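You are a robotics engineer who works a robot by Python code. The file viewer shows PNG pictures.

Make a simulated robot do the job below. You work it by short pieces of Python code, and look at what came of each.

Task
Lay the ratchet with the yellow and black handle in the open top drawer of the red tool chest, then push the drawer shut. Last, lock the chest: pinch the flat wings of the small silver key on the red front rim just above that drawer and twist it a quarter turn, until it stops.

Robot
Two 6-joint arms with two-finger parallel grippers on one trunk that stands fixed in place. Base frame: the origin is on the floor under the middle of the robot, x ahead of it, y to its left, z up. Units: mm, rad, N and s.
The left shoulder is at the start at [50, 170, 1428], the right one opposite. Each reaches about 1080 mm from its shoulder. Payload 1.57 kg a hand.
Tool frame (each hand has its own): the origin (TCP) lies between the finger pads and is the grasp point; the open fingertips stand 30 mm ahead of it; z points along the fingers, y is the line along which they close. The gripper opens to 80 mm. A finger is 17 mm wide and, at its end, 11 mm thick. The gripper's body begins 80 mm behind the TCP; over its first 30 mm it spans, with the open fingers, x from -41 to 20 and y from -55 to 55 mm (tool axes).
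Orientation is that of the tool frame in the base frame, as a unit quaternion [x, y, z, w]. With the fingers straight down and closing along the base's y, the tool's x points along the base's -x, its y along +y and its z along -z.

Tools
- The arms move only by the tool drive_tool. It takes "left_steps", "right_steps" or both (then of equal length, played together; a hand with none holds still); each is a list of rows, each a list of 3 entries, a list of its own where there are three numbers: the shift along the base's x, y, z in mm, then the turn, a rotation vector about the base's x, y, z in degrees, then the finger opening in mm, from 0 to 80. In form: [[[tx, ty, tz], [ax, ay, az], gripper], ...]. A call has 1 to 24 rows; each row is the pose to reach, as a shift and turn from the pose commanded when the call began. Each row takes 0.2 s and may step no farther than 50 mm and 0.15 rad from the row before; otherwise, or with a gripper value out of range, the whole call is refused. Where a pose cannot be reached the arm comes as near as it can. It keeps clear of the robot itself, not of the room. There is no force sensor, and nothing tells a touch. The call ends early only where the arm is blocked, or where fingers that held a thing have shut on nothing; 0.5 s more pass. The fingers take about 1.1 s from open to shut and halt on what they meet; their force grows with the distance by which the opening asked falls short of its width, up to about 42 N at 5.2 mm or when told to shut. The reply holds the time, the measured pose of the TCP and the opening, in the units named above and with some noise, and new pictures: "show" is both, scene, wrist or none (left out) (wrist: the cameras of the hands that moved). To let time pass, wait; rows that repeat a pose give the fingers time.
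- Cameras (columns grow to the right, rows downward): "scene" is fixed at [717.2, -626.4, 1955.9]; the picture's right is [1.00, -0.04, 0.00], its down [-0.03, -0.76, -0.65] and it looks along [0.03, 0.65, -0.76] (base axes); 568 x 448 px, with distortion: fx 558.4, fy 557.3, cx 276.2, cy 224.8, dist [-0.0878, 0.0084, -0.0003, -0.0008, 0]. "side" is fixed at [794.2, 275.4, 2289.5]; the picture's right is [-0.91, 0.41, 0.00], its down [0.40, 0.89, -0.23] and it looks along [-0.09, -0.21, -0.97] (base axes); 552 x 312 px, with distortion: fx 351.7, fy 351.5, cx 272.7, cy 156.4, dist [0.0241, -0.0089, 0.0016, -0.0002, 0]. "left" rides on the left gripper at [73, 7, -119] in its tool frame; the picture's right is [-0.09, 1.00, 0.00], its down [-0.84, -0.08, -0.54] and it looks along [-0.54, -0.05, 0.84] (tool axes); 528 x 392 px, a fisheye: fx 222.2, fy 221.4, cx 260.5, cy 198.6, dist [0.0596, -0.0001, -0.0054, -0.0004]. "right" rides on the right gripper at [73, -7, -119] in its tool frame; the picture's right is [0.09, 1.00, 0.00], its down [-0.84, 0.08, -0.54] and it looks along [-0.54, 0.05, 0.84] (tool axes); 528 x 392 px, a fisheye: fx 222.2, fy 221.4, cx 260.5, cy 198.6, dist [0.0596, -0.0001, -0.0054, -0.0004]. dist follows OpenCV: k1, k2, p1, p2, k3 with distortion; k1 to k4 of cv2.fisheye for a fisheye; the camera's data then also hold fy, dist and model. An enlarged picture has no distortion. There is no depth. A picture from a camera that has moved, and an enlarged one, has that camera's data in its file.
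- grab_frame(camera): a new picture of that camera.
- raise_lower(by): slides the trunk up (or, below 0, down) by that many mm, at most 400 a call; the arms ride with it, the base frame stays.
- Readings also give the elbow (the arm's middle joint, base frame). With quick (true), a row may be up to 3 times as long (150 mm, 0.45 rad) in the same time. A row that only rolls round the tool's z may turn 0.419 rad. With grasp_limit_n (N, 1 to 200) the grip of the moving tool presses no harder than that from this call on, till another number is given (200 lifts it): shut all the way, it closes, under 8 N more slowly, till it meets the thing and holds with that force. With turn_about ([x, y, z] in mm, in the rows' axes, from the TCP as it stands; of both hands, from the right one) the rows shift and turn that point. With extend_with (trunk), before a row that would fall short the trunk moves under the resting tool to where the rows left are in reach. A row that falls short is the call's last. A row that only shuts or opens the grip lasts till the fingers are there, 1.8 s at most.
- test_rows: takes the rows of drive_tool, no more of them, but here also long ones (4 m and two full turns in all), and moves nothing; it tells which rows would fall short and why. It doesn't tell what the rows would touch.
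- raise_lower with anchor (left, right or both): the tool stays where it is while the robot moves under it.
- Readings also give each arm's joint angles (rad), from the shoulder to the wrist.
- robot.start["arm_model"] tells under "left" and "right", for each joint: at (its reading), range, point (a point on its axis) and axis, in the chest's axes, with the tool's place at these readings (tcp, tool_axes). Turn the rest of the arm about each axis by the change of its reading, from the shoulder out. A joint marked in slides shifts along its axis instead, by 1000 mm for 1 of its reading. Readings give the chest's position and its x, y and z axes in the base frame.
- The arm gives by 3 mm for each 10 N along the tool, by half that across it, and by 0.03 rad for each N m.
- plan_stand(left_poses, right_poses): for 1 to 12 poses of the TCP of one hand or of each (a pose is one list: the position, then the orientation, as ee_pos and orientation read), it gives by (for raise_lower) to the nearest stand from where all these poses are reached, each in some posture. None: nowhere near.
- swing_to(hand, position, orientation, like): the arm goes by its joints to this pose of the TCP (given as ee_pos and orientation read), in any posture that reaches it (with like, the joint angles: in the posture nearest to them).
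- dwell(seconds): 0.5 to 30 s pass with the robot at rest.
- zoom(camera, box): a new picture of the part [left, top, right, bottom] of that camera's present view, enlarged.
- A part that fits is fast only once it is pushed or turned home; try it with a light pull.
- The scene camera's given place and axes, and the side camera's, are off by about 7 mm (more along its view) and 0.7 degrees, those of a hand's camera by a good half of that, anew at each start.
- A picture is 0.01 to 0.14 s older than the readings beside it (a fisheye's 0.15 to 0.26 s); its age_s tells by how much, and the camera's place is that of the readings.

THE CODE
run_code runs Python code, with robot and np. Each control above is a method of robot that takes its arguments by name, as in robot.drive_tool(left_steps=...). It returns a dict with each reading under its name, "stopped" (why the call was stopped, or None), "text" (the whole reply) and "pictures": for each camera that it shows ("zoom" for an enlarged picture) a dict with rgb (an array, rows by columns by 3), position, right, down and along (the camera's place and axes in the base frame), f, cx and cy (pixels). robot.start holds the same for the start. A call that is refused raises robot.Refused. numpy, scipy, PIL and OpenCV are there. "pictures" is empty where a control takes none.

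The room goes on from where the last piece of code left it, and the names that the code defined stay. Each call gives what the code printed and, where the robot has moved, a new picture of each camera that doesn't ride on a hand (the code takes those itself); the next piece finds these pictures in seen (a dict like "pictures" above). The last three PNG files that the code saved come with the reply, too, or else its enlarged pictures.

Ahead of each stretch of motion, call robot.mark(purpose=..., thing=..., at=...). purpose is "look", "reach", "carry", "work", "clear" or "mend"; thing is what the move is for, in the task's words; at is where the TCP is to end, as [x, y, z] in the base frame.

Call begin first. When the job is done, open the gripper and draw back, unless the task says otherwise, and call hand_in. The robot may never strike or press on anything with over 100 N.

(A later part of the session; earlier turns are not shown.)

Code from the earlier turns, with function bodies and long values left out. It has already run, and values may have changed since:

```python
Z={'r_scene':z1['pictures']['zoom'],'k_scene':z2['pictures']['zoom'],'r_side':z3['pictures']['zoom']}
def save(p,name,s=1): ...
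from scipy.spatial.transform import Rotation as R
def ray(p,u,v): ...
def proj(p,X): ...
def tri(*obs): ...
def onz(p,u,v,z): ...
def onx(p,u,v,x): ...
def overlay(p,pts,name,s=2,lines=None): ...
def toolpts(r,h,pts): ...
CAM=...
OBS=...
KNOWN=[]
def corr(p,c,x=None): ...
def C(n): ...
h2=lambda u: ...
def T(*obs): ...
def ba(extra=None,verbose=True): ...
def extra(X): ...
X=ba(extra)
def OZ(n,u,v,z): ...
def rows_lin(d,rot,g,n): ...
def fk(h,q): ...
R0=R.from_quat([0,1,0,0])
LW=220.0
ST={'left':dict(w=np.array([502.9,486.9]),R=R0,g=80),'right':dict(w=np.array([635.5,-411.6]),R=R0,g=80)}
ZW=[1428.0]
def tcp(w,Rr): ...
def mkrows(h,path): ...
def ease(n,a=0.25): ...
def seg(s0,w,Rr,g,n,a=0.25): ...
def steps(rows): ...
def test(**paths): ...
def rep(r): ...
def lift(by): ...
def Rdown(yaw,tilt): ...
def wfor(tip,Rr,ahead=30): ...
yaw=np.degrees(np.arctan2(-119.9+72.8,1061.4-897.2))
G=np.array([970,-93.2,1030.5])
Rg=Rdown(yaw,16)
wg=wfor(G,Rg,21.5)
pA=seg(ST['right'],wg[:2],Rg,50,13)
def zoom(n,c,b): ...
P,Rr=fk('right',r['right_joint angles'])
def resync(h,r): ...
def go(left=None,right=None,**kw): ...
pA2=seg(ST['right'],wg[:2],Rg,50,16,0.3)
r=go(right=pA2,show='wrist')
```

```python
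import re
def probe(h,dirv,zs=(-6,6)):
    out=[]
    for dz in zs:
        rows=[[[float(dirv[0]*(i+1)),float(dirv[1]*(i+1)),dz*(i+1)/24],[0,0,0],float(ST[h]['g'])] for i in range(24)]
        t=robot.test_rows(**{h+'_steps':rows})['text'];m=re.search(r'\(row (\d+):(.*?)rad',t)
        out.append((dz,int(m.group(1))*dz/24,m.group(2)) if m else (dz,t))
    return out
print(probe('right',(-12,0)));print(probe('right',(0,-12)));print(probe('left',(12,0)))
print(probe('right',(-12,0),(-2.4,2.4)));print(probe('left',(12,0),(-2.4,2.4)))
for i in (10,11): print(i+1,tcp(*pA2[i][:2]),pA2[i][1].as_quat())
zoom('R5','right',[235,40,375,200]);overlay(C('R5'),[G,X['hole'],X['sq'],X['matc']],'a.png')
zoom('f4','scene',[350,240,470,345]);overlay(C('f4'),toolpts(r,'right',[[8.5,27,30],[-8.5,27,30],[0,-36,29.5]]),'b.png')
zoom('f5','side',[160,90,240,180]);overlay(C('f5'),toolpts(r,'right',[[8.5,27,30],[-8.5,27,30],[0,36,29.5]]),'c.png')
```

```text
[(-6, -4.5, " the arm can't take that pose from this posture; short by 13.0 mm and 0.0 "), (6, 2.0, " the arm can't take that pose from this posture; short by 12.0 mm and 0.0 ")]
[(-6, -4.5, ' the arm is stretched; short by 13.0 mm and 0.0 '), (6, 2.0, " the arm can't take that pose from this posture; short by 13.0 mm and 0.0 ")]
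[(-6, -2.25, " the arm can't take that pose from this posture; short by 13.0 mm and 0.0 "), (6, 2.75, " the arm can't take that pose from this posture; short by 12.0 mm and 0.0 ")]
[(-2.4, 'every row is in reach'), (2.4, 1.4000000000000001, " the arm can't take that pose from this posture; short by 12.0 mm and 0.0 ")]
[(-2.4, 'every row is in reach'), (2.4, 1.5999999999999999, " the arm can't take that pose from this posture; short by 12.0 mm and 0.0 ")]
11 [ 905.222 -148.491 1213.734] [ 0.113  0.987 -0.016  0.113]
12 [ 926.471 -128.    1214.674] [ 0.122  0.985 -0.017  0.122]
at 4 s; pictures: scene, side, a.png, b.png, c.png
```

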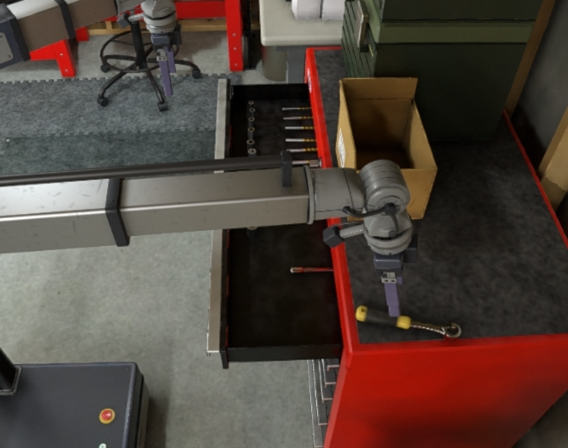

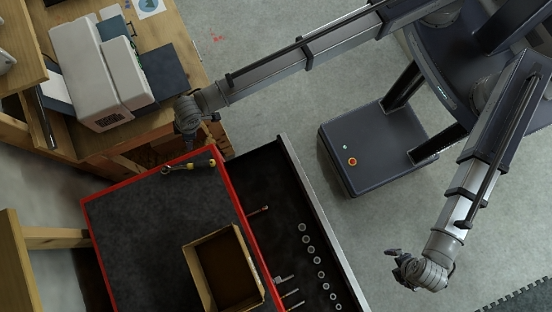

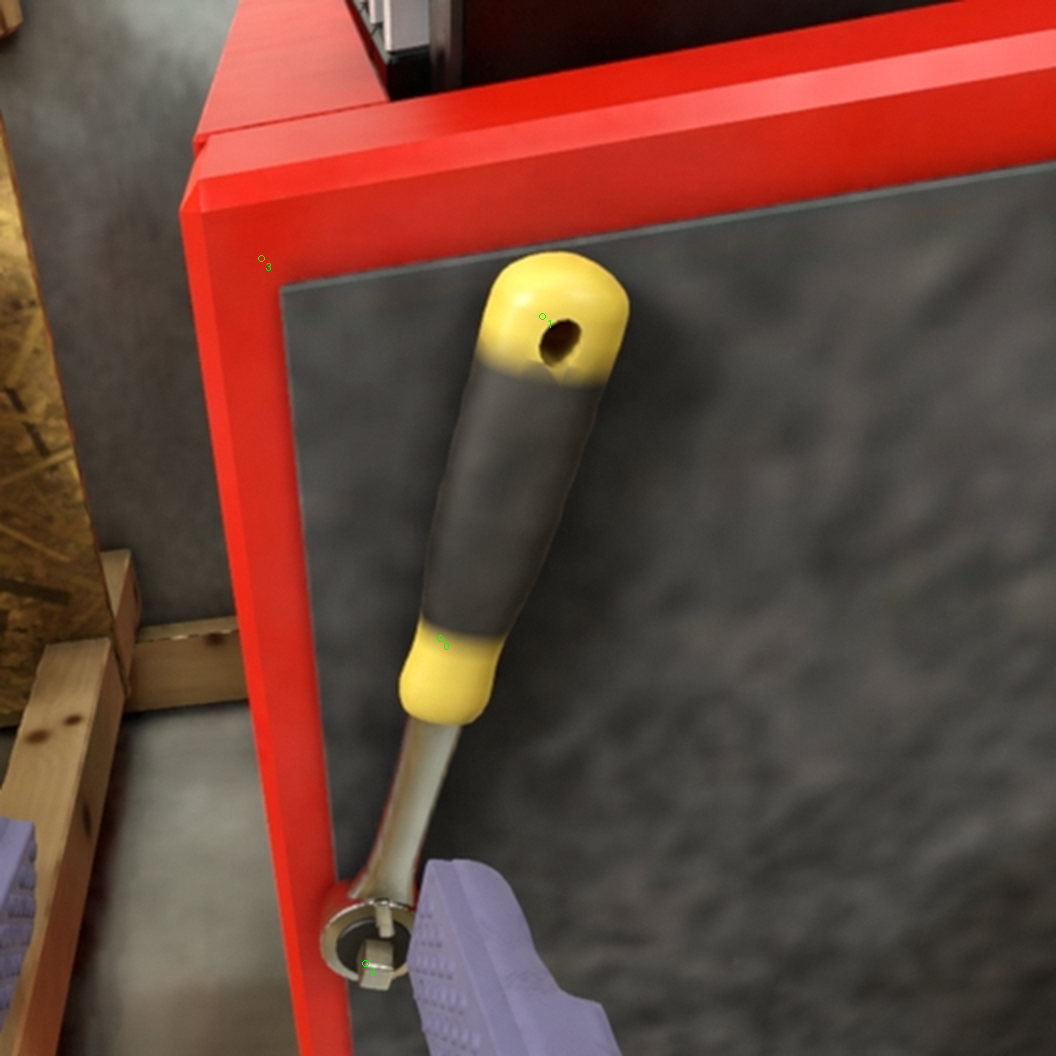

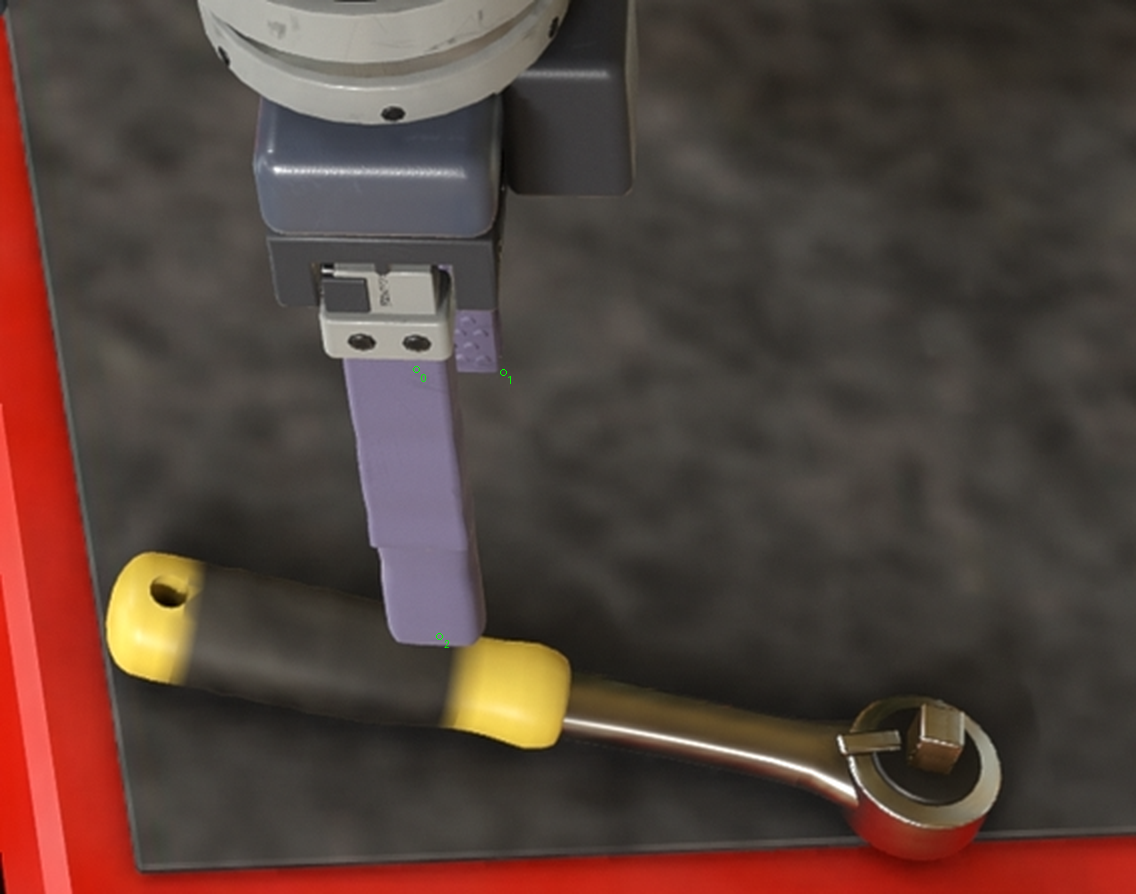

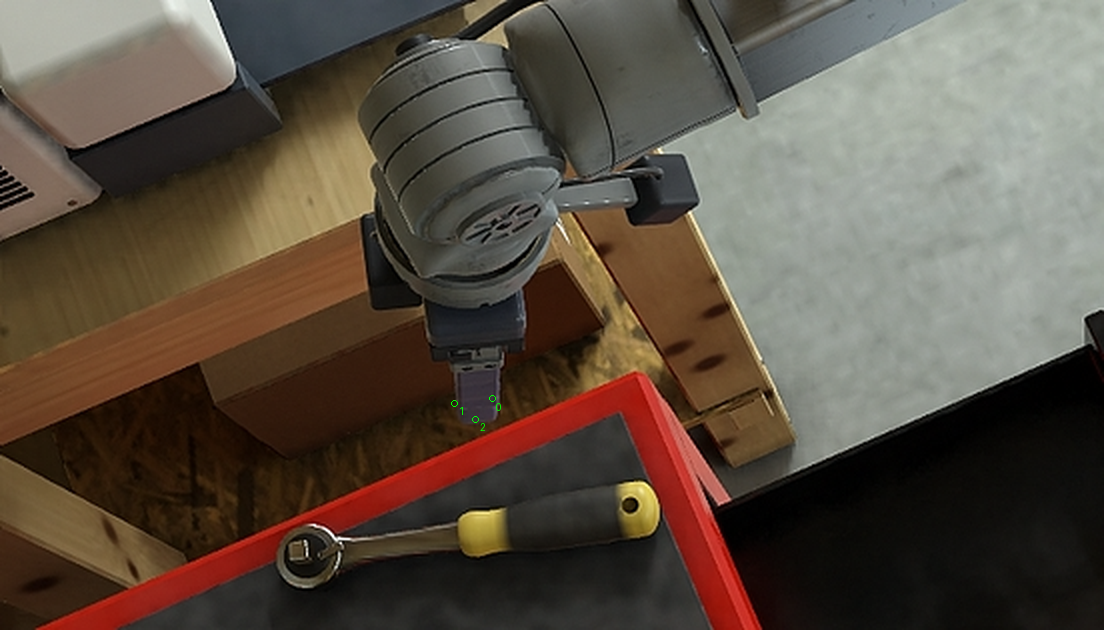

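```python
def probe2(h,dirv,dz,n=20):
    rows=[[[float(dirv[0]*(i+1)),float(dirv[1]*(i+1)),float(dz)],[0,0,0],float(ST[h]['g'])] for i in range(n)]
    t=robot.test_rows(**{h+'_steps':rows})['text'];m=re.search(r'\(row (\d+):(.*?)rad',t)
    return int(m.group(1)) if m else 0
for dz in np.arange(-5,3.1,.5):
    print(dz,[probe2('right',d,dz,n) for d,n in (((-12,0),20),((-20,-20),10),((-30,10),10),((-5,5),24))],[probe2('left',d,dz,n) for d,n in (((12,0),20),((20,-20),10),((30,-10),10),((5,5),24))])
OBS['matc'].append(('R5',282,292));OBS['hole'].append(('R5',560,342));OBS['sq'].append(('R5',376,977))
OBS['matc'].append(('f4',140,866));OBS['hole'].append(('f4',169,592));OBS['sq'].append(('f4',942,724))
OBS['matc'].append(('f5',621,412));OBS['hole'].append(('f5',630,505));OBS['sq'].append(('f5',298,551))
KNOWN.append(('f4',499,372,toolpts(r,'right',[[-8.5,27,30]])[0],1.5))
KNOWN.append(('f4',436,645,toolpts(r,'right',[[0,-36,29.5]])[0],2))
KNOWN.append(('f5',478,423,toolpts(r,'right',[[0,36,29.5]])[0],2))
KNOWN.append(('R5',428,860,toolpts(r,'right',[[8.5,27.1,30]])[0],1))
KNOWN.append(('R5',408,957,toolpts(r,'right',[[-8.5,27.1,30]])[0],1))
KNOWN.append(('R5',34,822,toolpts(r,'right',[[8.5,-27.1,30]])[0],1))
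X=ba(extra)
for n,rr in (('R5',r),('R4',robot.start)):
    Rt=R.from_quat(rr['right_orientation']).inv();p=Z[n]
    print(Rt.apply(p['position']-np.array(rr['right_ee_pos'])),Rt.apply([p['right'],p['down'],p['along']]).ravel(),p['f'],p['cx'],p['cy'])
```

```text
-5.0 [1, 1, 1, 1] [1, 1, 1, 1]
-4.5 [1, 1, 1, 1] [1, 1, 1, 1]
-4.0 [1, 1, 1, 1] [1, 1, 1, 1]
-3.5 [1, 1, 1, 1] [1, 1, 1, 1]
-3.0 [5, 5, 5, 5] [1, 1, 1, 1]
-2.5 [0, 5, 5, 0] [3, 3, 3, 3]
-2.0 [0, 0, 0, 0] [0, 5, 5, 0]
-1.5 [0, 0, 0, 0] [0, 0, 0, 0]
-1.0 [0, 0, 0, 0] [0, 0, 0, 0]
-0.5 [0, 0, 0, 0] [0, 0, 0, 0]
0.0 [0, 0, 0, 0] [0, 0, 0, 0]
0.5 [0, 0, 0, 0] [0, 0, 0, 0]
1.0 [16, 0, 0, 16] [0, 0, 0, 0]
1.5 [13, 0, 0, 14] [16, 0, 0, 0]
2.0 [2, 1, 1, 2] [14, 2, 2, 14]
2.5 [1, 1, 1, 1] [1, 1, 1, 1]
3.0 [1, 1, 1, 1] [1, 1, 1, 1]
  res matc R5 [ 1.5 -3.2  0.4]
  res hole R5 [ 1.6 -2.   0.1]
  res sq R5 [ 0.  -1.7  0. ]
  res hR R2 [-0.8  1.3  1. ]
  known R4 [ 0.1 -0.1  0. ]
  known R4 [0.1 0.8 0.3]
  known R4 [-0.9 -0.1 -0.3]
  known R4 [-0.9  0.7 -0.6]
  known L1 [1.  0.1 0.5]
  known L1 [-0.1 -0.5  0.1]
  known L1 [-0.2  0.2 -0.1]
  known f1 [ 1.1  0.  -0.2]
  known f1 [-0.1 -0.6 -0.7]
  known f2 [ 2.  -3.   1.4]
  known f4 [ 2.1 -1.4 -0.3]
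  known f4 [ 0.3 -1.3 -0.7]
  known f5 [ 3.1 -2.1  1.1]
  known R5 [-0.2  0.  -0.1]
  known R5 [0.1 1.2 0.1]
  known R5 [-1.2  0.3 -0.9]
scene [-7.943  0.041 -4.826] [-0.388  0.019 -0.159]
side [ 2.895 -3.848 -0.316] [-0.143 -0.781  0.076]
left [1.326 2.63  1.778] [ 0.435  0.207 -0.167]
right [0.958 5.142 1.467] [-0.182 -0.207 -0.486]
estop [207.5  48.4 265.7] [3.  1.  4.2]
led [208.6 -49.2 261.1] [3.4 1.2 6.6]
scrA [ 253.2 -210.   258.9] [3.2 1.  6. ]
scrB [252.9 209.9 259. ] [3.2 0.9 6. ]
sk1 [686.1 271.3 903.7] [1.2 1.1 2. ]
sk2 [691.4 318.3 903.8] [1.2 1.1 2. ]
sk3 [690.1 360.9 903.3] [1.2 1.  1.7]
sk4 [686.5 405.4 902.9] [1.2 1.1 1.7]
sk5 [694.6 458.2 903.2] [1.3 1.2 1.7]
sk6 [695.6 501.5 903.1] [1.3 1.2 1.8]
sk7 [688.6 544.5 903.1] [1.3 1.3 1.8]
sk8 [685.3 584.1 903. ] [1.3 1.4 1.9]
skL [688.  766.9 902.5] [1.6 2.9 2.6]
skL2 [690.9 730.1 903. ] [1.5 2.6 2.4]
matc [ 887.7 -127.4 1018.5] [1.1 0.8 1.9]
hole [ 899.8  -71.2 1043.9] [1.1 0.8 1.7]
sq [1064.1 -116.9 1053.2] [1.3 0.9 2.1]
hR [592.3 -94.4 943.3] [1.2 0.9 1.8]
hL [588.5 837.1 943.3] [1.5 3.1 2. ]
keyL [836.1 412.5 985.7] [1.2 1.1 1.7]
keyR [835.8 391.7 985.8] [1.2 1.1 1.7]
bit1 [839.5 420.1 880.9] [1.5 1.5 2.1]
bit2 [844.1 473.6 879.1] [1.4 1.3 2.1]
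bit3 [843.2 523.8 877.3] [1.5 1.4 2. ]
[  75.574   -7.592 -118.505] [ 0.093  0.996  0.002 -0.838  0.08  -0.54  -0.538  0.048  0.842] 569.6 113.7 524.0
[  75.3   -7.7 -116.8] [ 0.092  0.996 -0.001 -0.837  0.077 -0.541 -0.539  0.051  0.841] 599.3 265.5 290.5
at 4 s; pictures: scene, side
```

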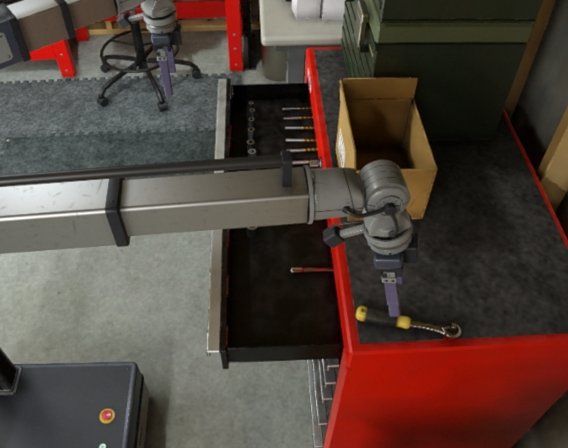

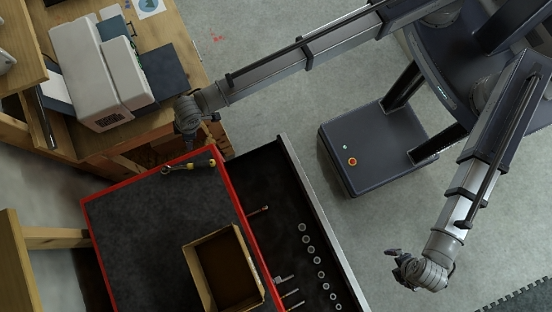

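```python
s=2/3
ST['right']=dict(w=pA2[10][0]*(1-s)+pA2[11][0]*s,R=R.from_rotvec(s*(pA2[11][1]*pA2[10][1].inv()).as_rotvec())*pA2[10][1],g=53)
SH={'left':np.array([50,170.]),'right':np.array([50,-170.])}
def zcentre(h):
    d=ST[h]['w']-SH[h];L=np.linalg.norm(d);d=d/L*(8 if L<600 else -8)
    ok=[dz for dz in np.arange(-4.5,4.6,.25) if probe2(h,d,dz,2)==0]
    print(h,'window',min(ok),max(ok));return (min(ok)+max(ok))/2
def sag(ws,h):
    sx=ws['left'][0]+ws['right'][0]-1138;sy=ws['left'][1]+ws['right'][1]-75
    return -((.0004+2.1e-6*sx)*ws[h][0]+(.0001+2.1e-6*sy)*ws[h][1])
def allrows(paths,zc):
    out={};w0={h:ST[h]['w'] for h in ST}
    for h,p in paths.items():
        rows=mkrows(h,p)
        for i,row in enumerate(rows):
            ws={k:(paths[k][i][0] if k in paths else w0[k]) for k in ST}
            row[0][2]=round(float(row[0][2]+zc.get(h,0)+sag(ws,h)-sag(w0,h)),2)
        out[h+'_steps']=rows
    return out
def test(zc={},**paths):
    kw=allrows(paths,zc);print({k:steps(v) for k,v in kw.items()});t=robot.test_rows(**kw)['text'];print(t);return 'every row' in t
def go(left=None,right=None,zc={},**kw):
    paths={h:p for h,p in (('left',left),('right',right)) if p is not None}
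    r=robot.drive_tool(**allrows(paths,zc),**kw)
    r['ok']=not(r['stopped'] or 'out of reach' in r['text'] or 'blocked' in r['text'])
    for h,p in paths.items():
        ST[h]=dict(w=np.array(p[-1][0]),R=p[-1][1],g=p[-1][2])
        if not r['ok']: resync(h,r)
    rep(r);return r
zc={'right':zcentre('right')}
G=np.array([973,-91.0,1031.3]);Rg=Rdown(-15.7,16);wg=wfor(G,Rg,21.5);print(wg)
pA3=seg(ST['right'],wg[:2],Rg,48,6,0.35)
if test(zc,right=pA3):
    r=go(right=pA3,zc=zc)
    if r['ok']:
        r=lift(wg[2]+40-ZW[0])
        zoom('R6','right',[170,60,350,280]);overlay(C('R6'),[G,X['hole'],X['sq'],X['matc']]+list(toolpts(r,'right',[[0,24,30],[0,-24,30],[0,0,21.5]])-[0,0,40]),'a.png')
        zoom('f6','scene',[350,260,470,350]);overlay(C('f6'),toolpts(r,'right',[[8.5,24.5,30],[-8.5,24.5,30],[0,-33.5,29.5]]),'b.png')
```

```text
right window -3.0 1.75
[ 908.917  -72.987 1263.445]
{'right_steps': (np.float64(16.9), np.float64(0.013))}
every row is in reach
time: 6.1
left_ee_pos: [503.9, 487.9, 1207.1]
left_orientation: [0.001, 1.0, 0.001, 0.0]
left_opening: 80.3
left_joint angles: [0.611, 0.0, 0.077, 0.077, 0.0, -1.571, -0.611]
left_elbow: [419.5, 428.6, 1428.3]
right_ee_pos: [966.9, -89.5, 1215.5]
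right_orientation: [0.135, 0.981, -0.02, 0.137]
right_opening: 50.0
right_joint angles: [-0.112, 0.0, 0.225, 0.237, -0.106, -1.314, 0.398]
right_elbow: [809.2, -85.0, 1426.8]
right joints allow a turn about the tool's z of: [2.618, -3.316]
trunk travel left (down, up): [-933.0, 37.0]
chest position: [0.1, -0.0, 1426.5]
chest axes: [[1.0, 0.0, -0.0007], [0.0, 1.0, -0.0005], [0.0007, 0.0005, 1.0]]
stopped: None
left cmd [ 502.9  486.9 1208. ] err [ 1.   1.  -0.9] [ 0.11  0.   -0.11]
right cmd [ 967.3  -89.4 1216.5] err [-0.4 -0.1 -1. ] [-0.1   0.11  0.01]
time: 8.1
left_ee_pos: [504.3, 488.4, 1082.7]
left_orientation: [0.001, 1.0, 0.001, 0.0]
left_opening: 80.3
left_joint angles: [0.611, 0.0, 0.077, 0.077, 0.0, -1.571, -0.611]
left_elbow: [422.6, 429.2, 1303.5]
right_ee_pos: [966.2, -90.6, 1090.9]
right_orientation: [0.135, 0.981, -0.02, 0.137]
right_opening: 50.0
right_joint angles: [-0.112, 0.0, 0.227, 0.236, -0.106, -1.314, 0.398]
right_elbow: [809.7, -83.7, 1304.7]
trunk travel left (down, up): [-809.0, 161.0]
chest position: [1.4, 1.5, 1304.0]
chest axes: [[1.0, 0.0, -0.0006], [0.0, 1.0, -0.0005], [0.0006, 0.0005, 1.0]]
stopped: None
left cmd [ 502.9  486.9 1083.4] err [ 1.4  1.5 -0.7] [ 0.11  0.   -0.11]
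right cmd [ 967.3  -89.4 1092. ] err [-1.1 -1.2 -1.1] [-0.1   0.11  0.01]
at 8 s; pictures: scene, side, a.png, b.png
```

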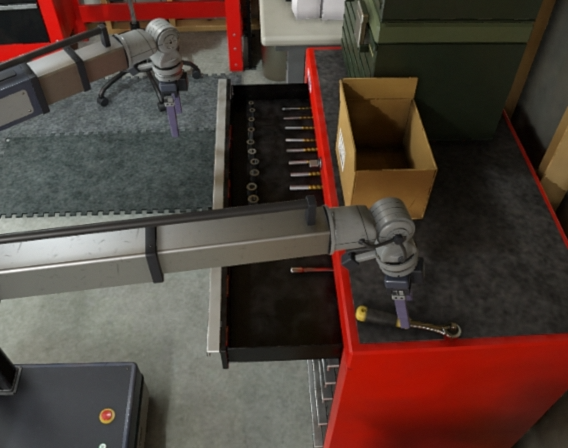

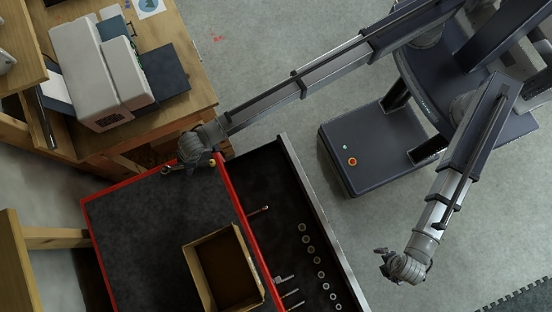

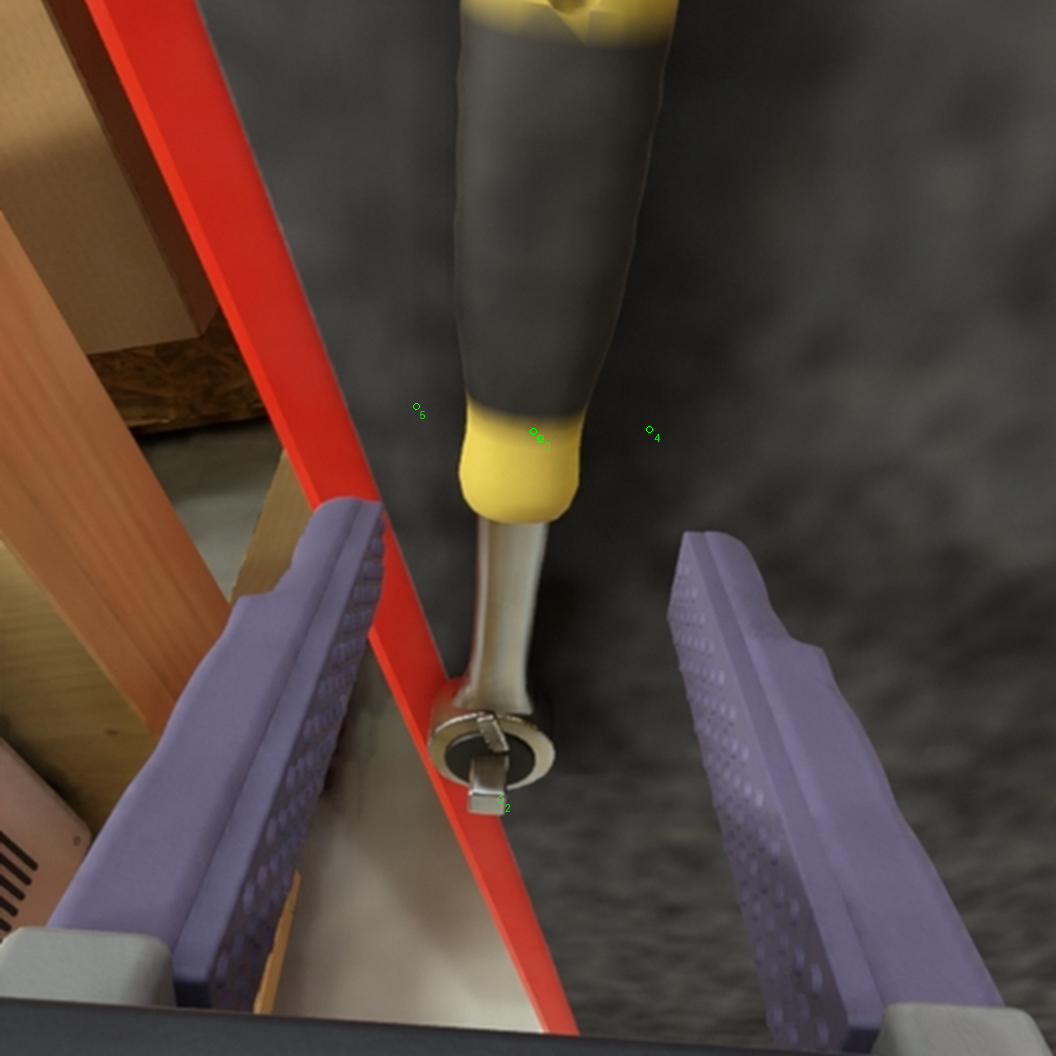

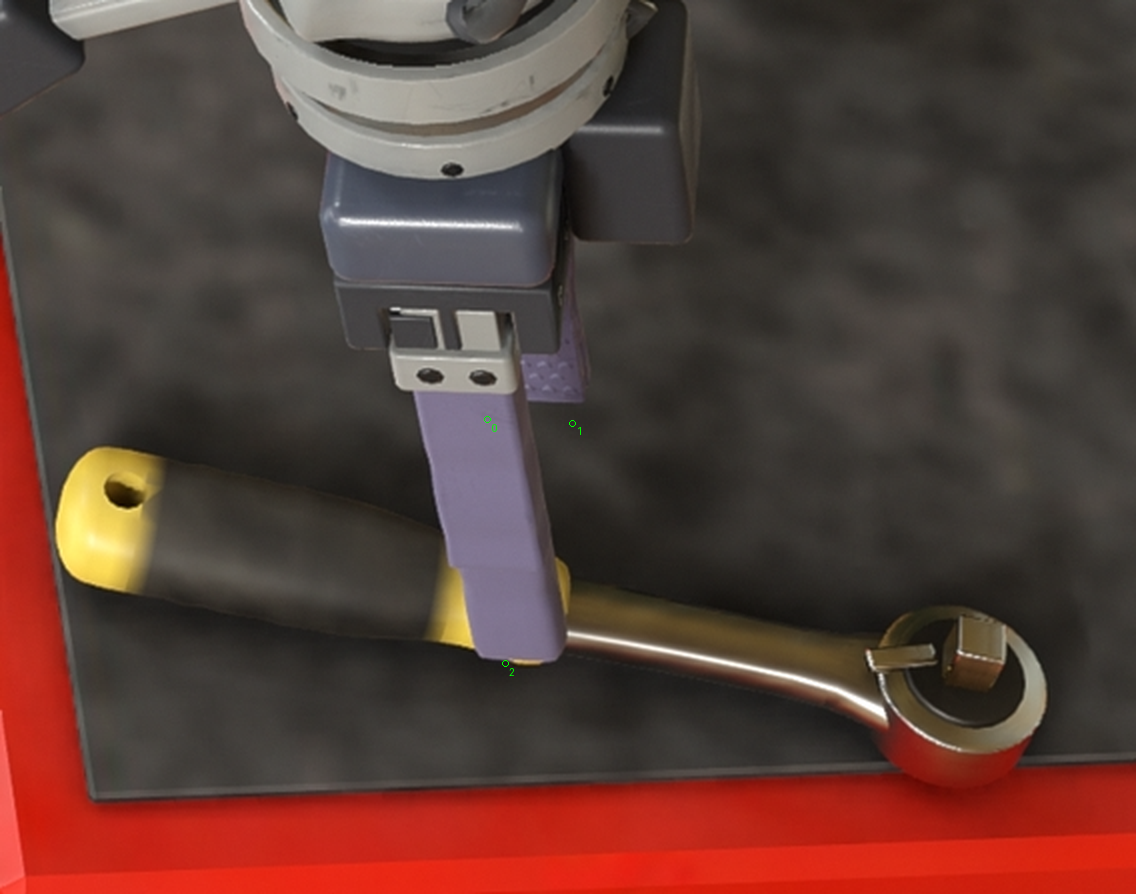

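```python
r=lift(-39)
def grip(h,g,**kw): return go(**{h:[(ST[h]['w'],ST[h]['R'],g)]},**kw)
r=grip('right',0)
ZG=ZW[0]
zoom('R7','right',[170,60,350,280]);save(Z['R7'],'a.png',2)
zoom('f7','scene',[350,260,470,350]);save(Z['f7'],'b.png',2)
```

```text
time: 9.1
left_ee_pos: [503.6, 487.6, 1043.8]
left_orientation: [0.001, 1.0, 0.001, 0.0]
left_opening: 80.3
left_joint angles: [0.611, 0.0, 0.077, 0.077, 0.0, -1.571, -0.611]
left_elbow: [421.2, 431.1, 1263.8]
right_ee_pos: [968.0, -89.0, 1053.1]
right_orientation: [0.135, 0.981, -0.02, 0.137]
right_opening: 50.0
right_joint angles: [-0.112, 0.0, 0.227, 0.236, -0.106, -1.314, 0.398]
right_elbow: [806.6, -85.9, 1262.8]
trunk travel left (down, up): [-770.0, 200.0]
chest position: [-0.3, 0.4, 1264.3]
chest axes: [[1.0, 0.0, -0.0007], [0.0, 1.0, -0.0005], [0.0007, 0.0005, 1.0]]
stopped: None
left cmd [ 502.9  486.9 1044.4] err [ 0.7  0.7 -0.6] [ 0.11  0.   -0.11]
right cmd [ 967.3  -89.4 1053. ] err [0.7 0.4 0.1] [-0.1   0.11  0.01]
time: 10.3
left_ee_pos: [503.7, 487.4, 1043.8]
left_orientation: [0.001, 1.0, 0.001, 0.0]
left_opening: 80.3
left_joint angles: [0.611, 0.0, 0.077, 0.077, 0.0, -1.571, -0.611]
left_elbow: [421.2, 431.1, 1263.8]
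right_ee_pos: [968.1, -88.5, 1053.1]
right_orientation: [0.135, 0.981, -0.02, 0.136]
right_opening: 22.1
right_joint angles: [-0.112, 0.0, 0.229, 0.236, -0.11, -1.316, 0.401]
right_elbow: [810.3, -84.1, 1266.8]
right joints allow a turn about the tool's z of: [2.618, -3.316]
trunk travel left (down, up): [-770.0, 200.0]
chest position: [-0.2, 0.3, 1264.3]
chest axes: [[1.0, 0.0, -0.0007], [0.0, 1.0, -0.0005], [0.0007, 0.0005, 1.0]]
stopped: None
left cmd [ 502.9  486.9 1044.4] err [ 0.8  0.5 -0.6] [ 0.11  0.   -0.11]
right cmd [ 967.3  -89.4 1053. ] err [0.8 0.9 0.1] [-0.09  0.23  0.01]
at 10 s; pictures: scene, side, a.png, b.png
```

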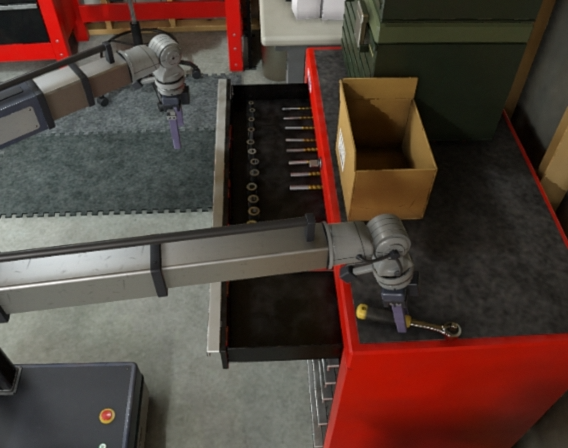

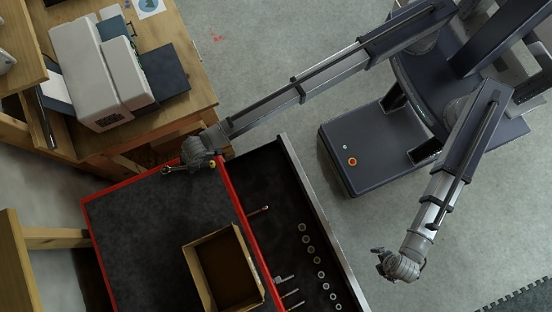

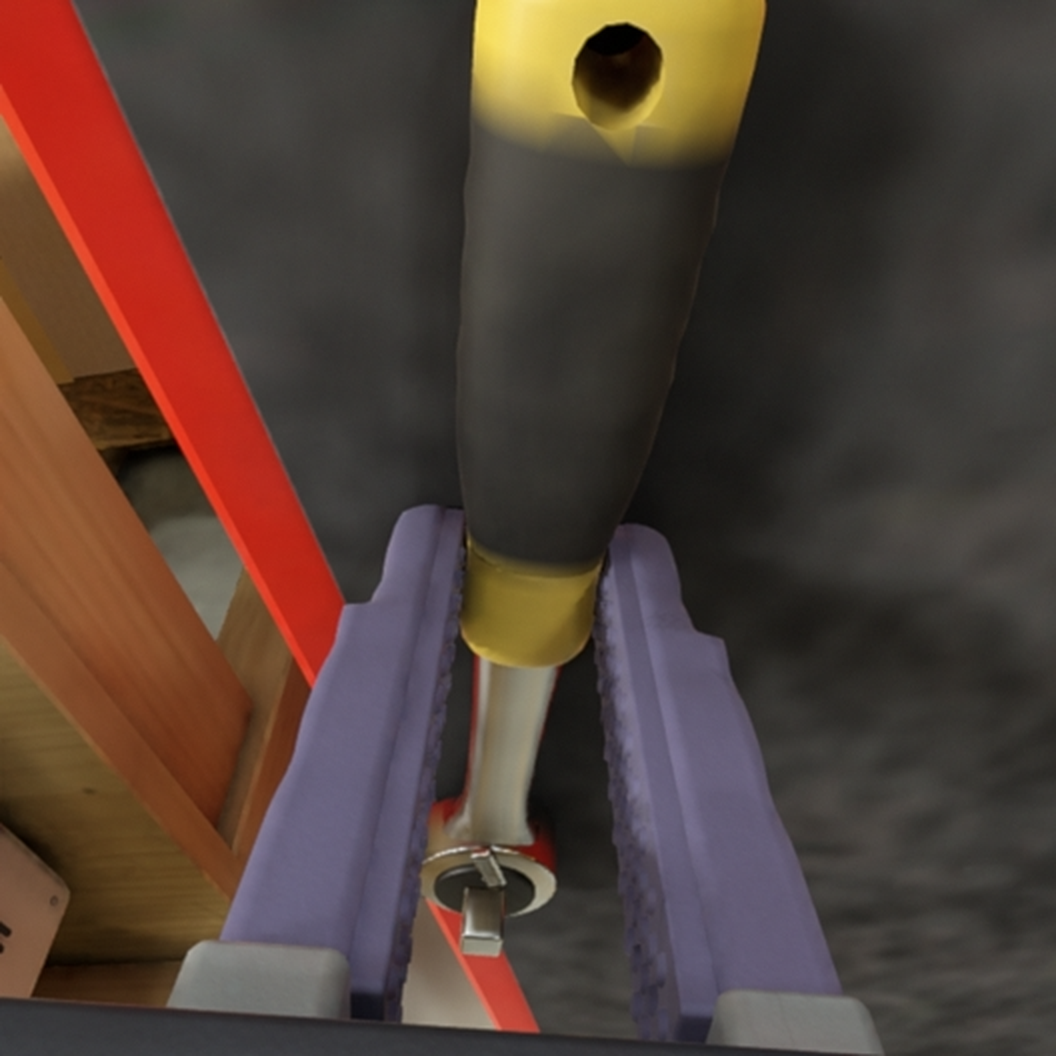

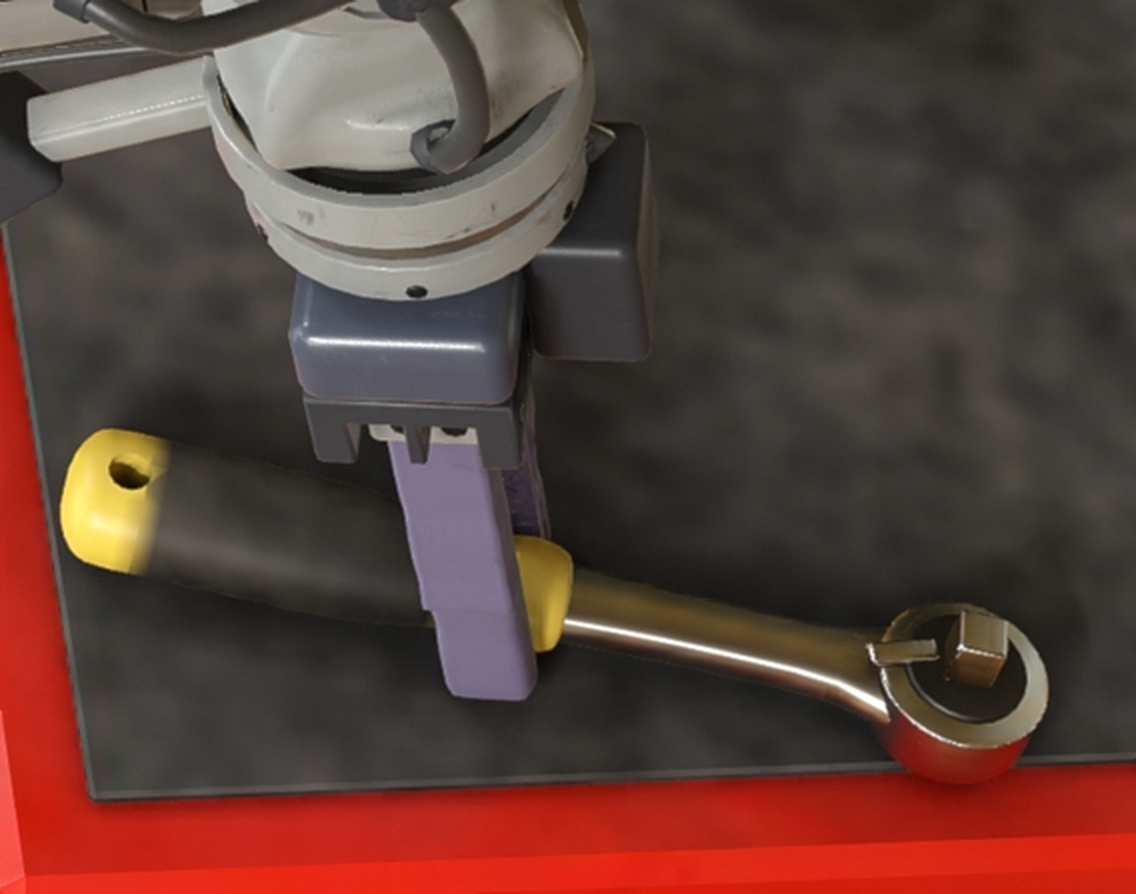

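```python
Rp=Rdown(-60,16);Gp=np.array([735,62,1031.3-145.5]);wp=wfor(Gp,Rp,21.5);print(wp)
robot.mark(purpose='carry',thing='ratchet with the yellow and black handle',at=[round(float(x),1) for x in wp+Rp.apply([0,0,LW])])
r=lift(40)
zoom('R8','right',[170,60,350,280]);zoom('f8','scene',[350,260,470,350])
save(np.concatenate([Z['R7']['rgb'],Z['R8']['rgb']],1),'a.png');save(Z['f8'],'b.png')
```

```text
[ 701.717  119.648 1117.945]
time: 11.5
left_ee_pos: [503.0, 487.8, 1083.8]
left_orientation: [0.001, 1.0, 0.0, 0.0]
left_opening: 80.3
left_joint angles: [0.611, 0.0, 0.077, 0.077, 0.0, -1.571, -0.609]
left_elbow: [421.8, 432.3, 1303.8]
right_ee_pos: [966.7, -89.5, 1091.3]
right_orientation: [0.134, 0.981, -0.019, 0.136]
right_opening: 22.1
right_joint angles: [-0.112, 0.0, 0.227, 0.236, -0.106, -1.316, 0.398]
right_elbow: [811.1, -82.8, 1303.9]
trunk travel left (down, up): [-810.0, 160.0]
chest position: [1.3, 0.2, 1303.8]
chest axes: [[1.0, 0.0, -0.001], [0.0, 1.0, -0.0006], [0.001, 0.0006, 1.0]]
stopped: None
left cmd [ 502.9  486.9 1084.4] err [ 0.1  0.9 -0.6] [ 0.    0.   -0.11]
right cmd [ 967.3  -89.4 1093. ] err [-0.6 -0.1 -1.7] [0.01 0.21 0.14]
at 12 s; pictures: scene, side, a.png, b.png
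```

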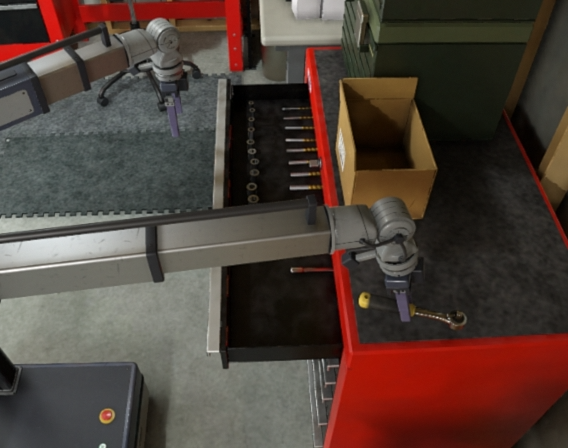

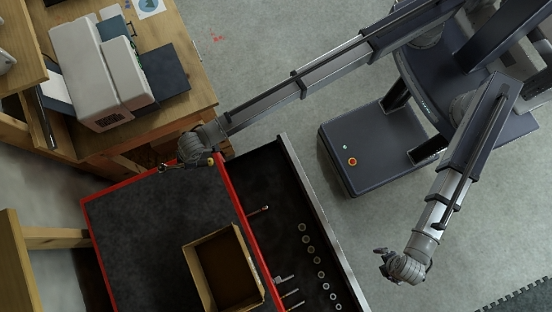

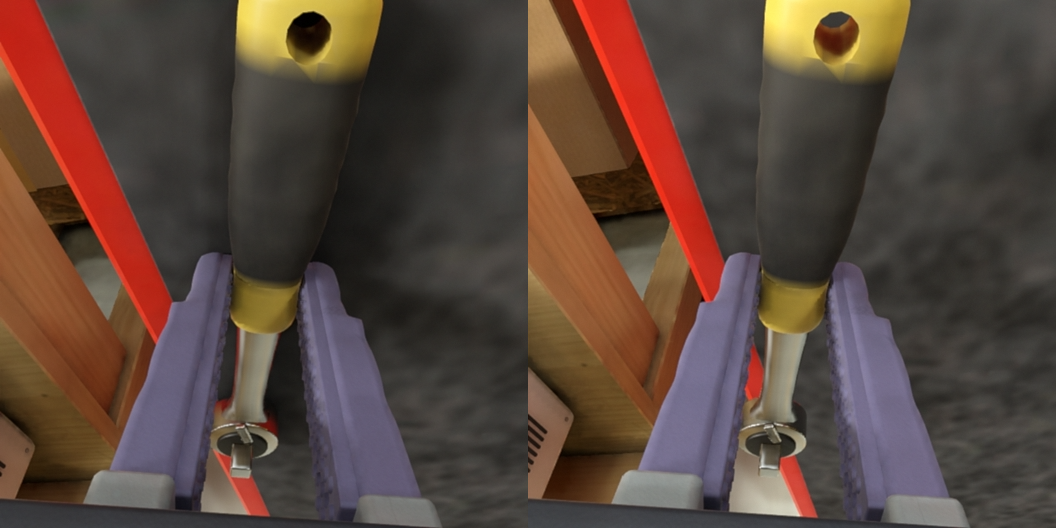

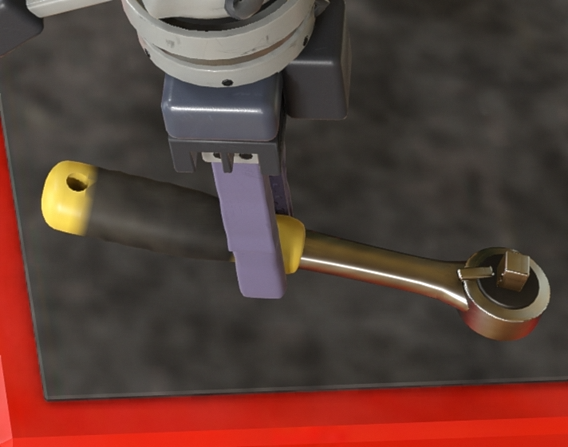

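```python
def flow(left=None,right=None,**kw):
    paths={h:p for h,p in (('left',left),('right',right)) if p is not None}
    for k in range(4):
        zc={h:zcentre(h) for h in paths}
        if not test(zc,**paths): print('not run');return None
        r=go(zc=zc,**paths,**kw)
        if r['ok'] or r['stopped']: return r
        m=re.search(r"\(row (\d+): the arm can't take",r['text'])
        if not m: return r
        i=int(m.group(1))-1
        for h in paths: ST[h]['g']=paths[h][i][2]
        paths={h:p[i:] for h,p in paths.items()}
    return r
pB=seg(ST['right'],wp[:2],Rp,0,13,0.3)
r=flow(right=pB)
if r and r['ok']:
    p=robot.grab_frame(camera='right')['pictures']['right']
    drop=ZW[0]-(ZG-146)
    ax=np.array([np.cos(np.radians(-60)),np.sin(np.radians(-60)),0])
    L=[[Gp-ax*88,Gp+ax*113],[[632,-82,872],[863,-82,872]],[[632,-82,872],[632,300,872]],[[632,-82,931],[863,-82,931]]]
    overlay(corr(p,'right'),[Gp,[777,144,885],X['sk1']],'a.png',lines=L)
```

```text
right window -2.75 2.25
{'right_steps': (np.float64(31.9), np.float64(0.085))}
every row is in reach
time: 15.3
left_ee_pos: [503.5, 487.6, 1083.7]
left_orientation: [0.001, 1.0, 0.0, 0.0]
left_opening: 80.3
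left_joint angles: [0.611, 0.0, 0.077, 0.077, 0.0, -1.571, -0.611]
left_elbow: [421.8, 432.3, 1303.8]
right_ee_pos: [731.2, 65.6, 1091.7]
right_orientation: [0.493, 0.859, -0.07, 0.119]
right_opening: 22.0
right_joint angles: [-0.415, 0.0, 0.152, 0.159, -0.276, -1.543, 1.463]
right_elbow: [608.9, 78.0, 1306.2]
right joints allow a turn about the tool's z of: [1.396, -4.363]
trunk travel left (down, up): [-810.0, 160.0]
chest position: [0.8, 0.5, 1303.6]
chest axes: [[1.0, 0.0, -0.0006], [0.0, 1.0, -0.0008], [0.0006, 0.0008, 1.0]]
stopped: None
left cmd [ 502.9  486.9 1084.4] err [ 0.6  0.7 -0.7] [ 0.    0.   -0.11]
right cmd [ 732.    67.1 1093. ] err [-0.8 -1.5 -1.3] [0.03 0.21 0.27]
at 15 s; pictures: scene, side, a.png
```

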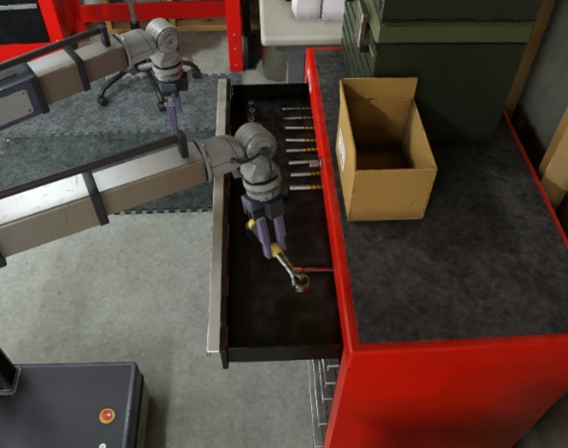

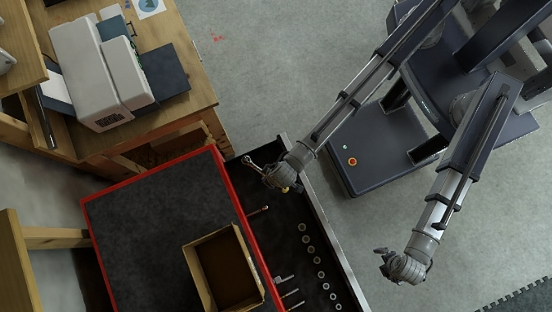

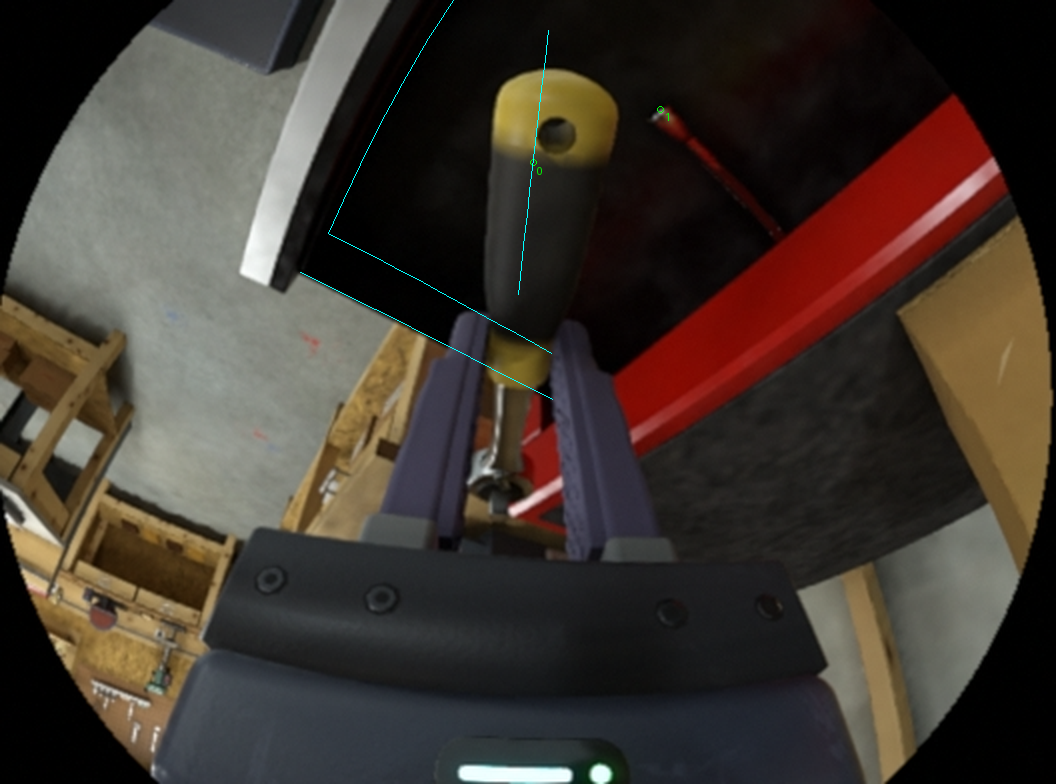

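```python
r=lift(-184.5)
zoom('R9','right',[170,60,350,280]);zoom('f9','scene',[220,240,350,365])
save(np.concatenate([Z['R8']['rgb'],Z['R9']['rgb']],1),'a.png')
def gam(a,g=.55): return (255*(a/255.)**g).astype(np.uint8)
save(gam(Z['f9']['rgb']),'b.png',2)
```

```text
time: 18.0
left_ee_pos: [503.1, 487.2, 899.5]
left_orientation: [0.001, 1.0, 0.0, 0.0]
left_opening: 80.3
left_joint angles: [0.611, 0.0, 0.077, 0.077, 0.0, -1.571, -0.611]
left_elbow: [421.5, 428.4, 1118.3]
right_ee_pos: [731.5, 66.1, 907.6]
right_orientation: [0.493, 0.859, -0.07, 0.119]
right_opening: 22.0
right_joint angles: [-0.415, 0.0, 0.152, 0.161, -0.276, -1.541, 1.463]
right_elbow: [611.7, 76.2, 1121.0]
trunk travel left (down, up): [-625.0, 345.0]
chest position: [0.9, 1.4, 1121.4]
chest axes: [[1.0, 0.0, -0.0006], [0.0, 1.0, -0.0008], [0.0006, 0.0008, 1.0]]
stopped: None
left cmd [502.9 486.9 899.9] err [ 0.2  0.3 -0.4] [ 0.    0.   -0.11]
right cmd [732.   67.1 908.5] err [-0.5 -1.  -0.9] [0.03 0.21 0.27]
at 18 s; pictures: scene, side, a.png, b.png
```

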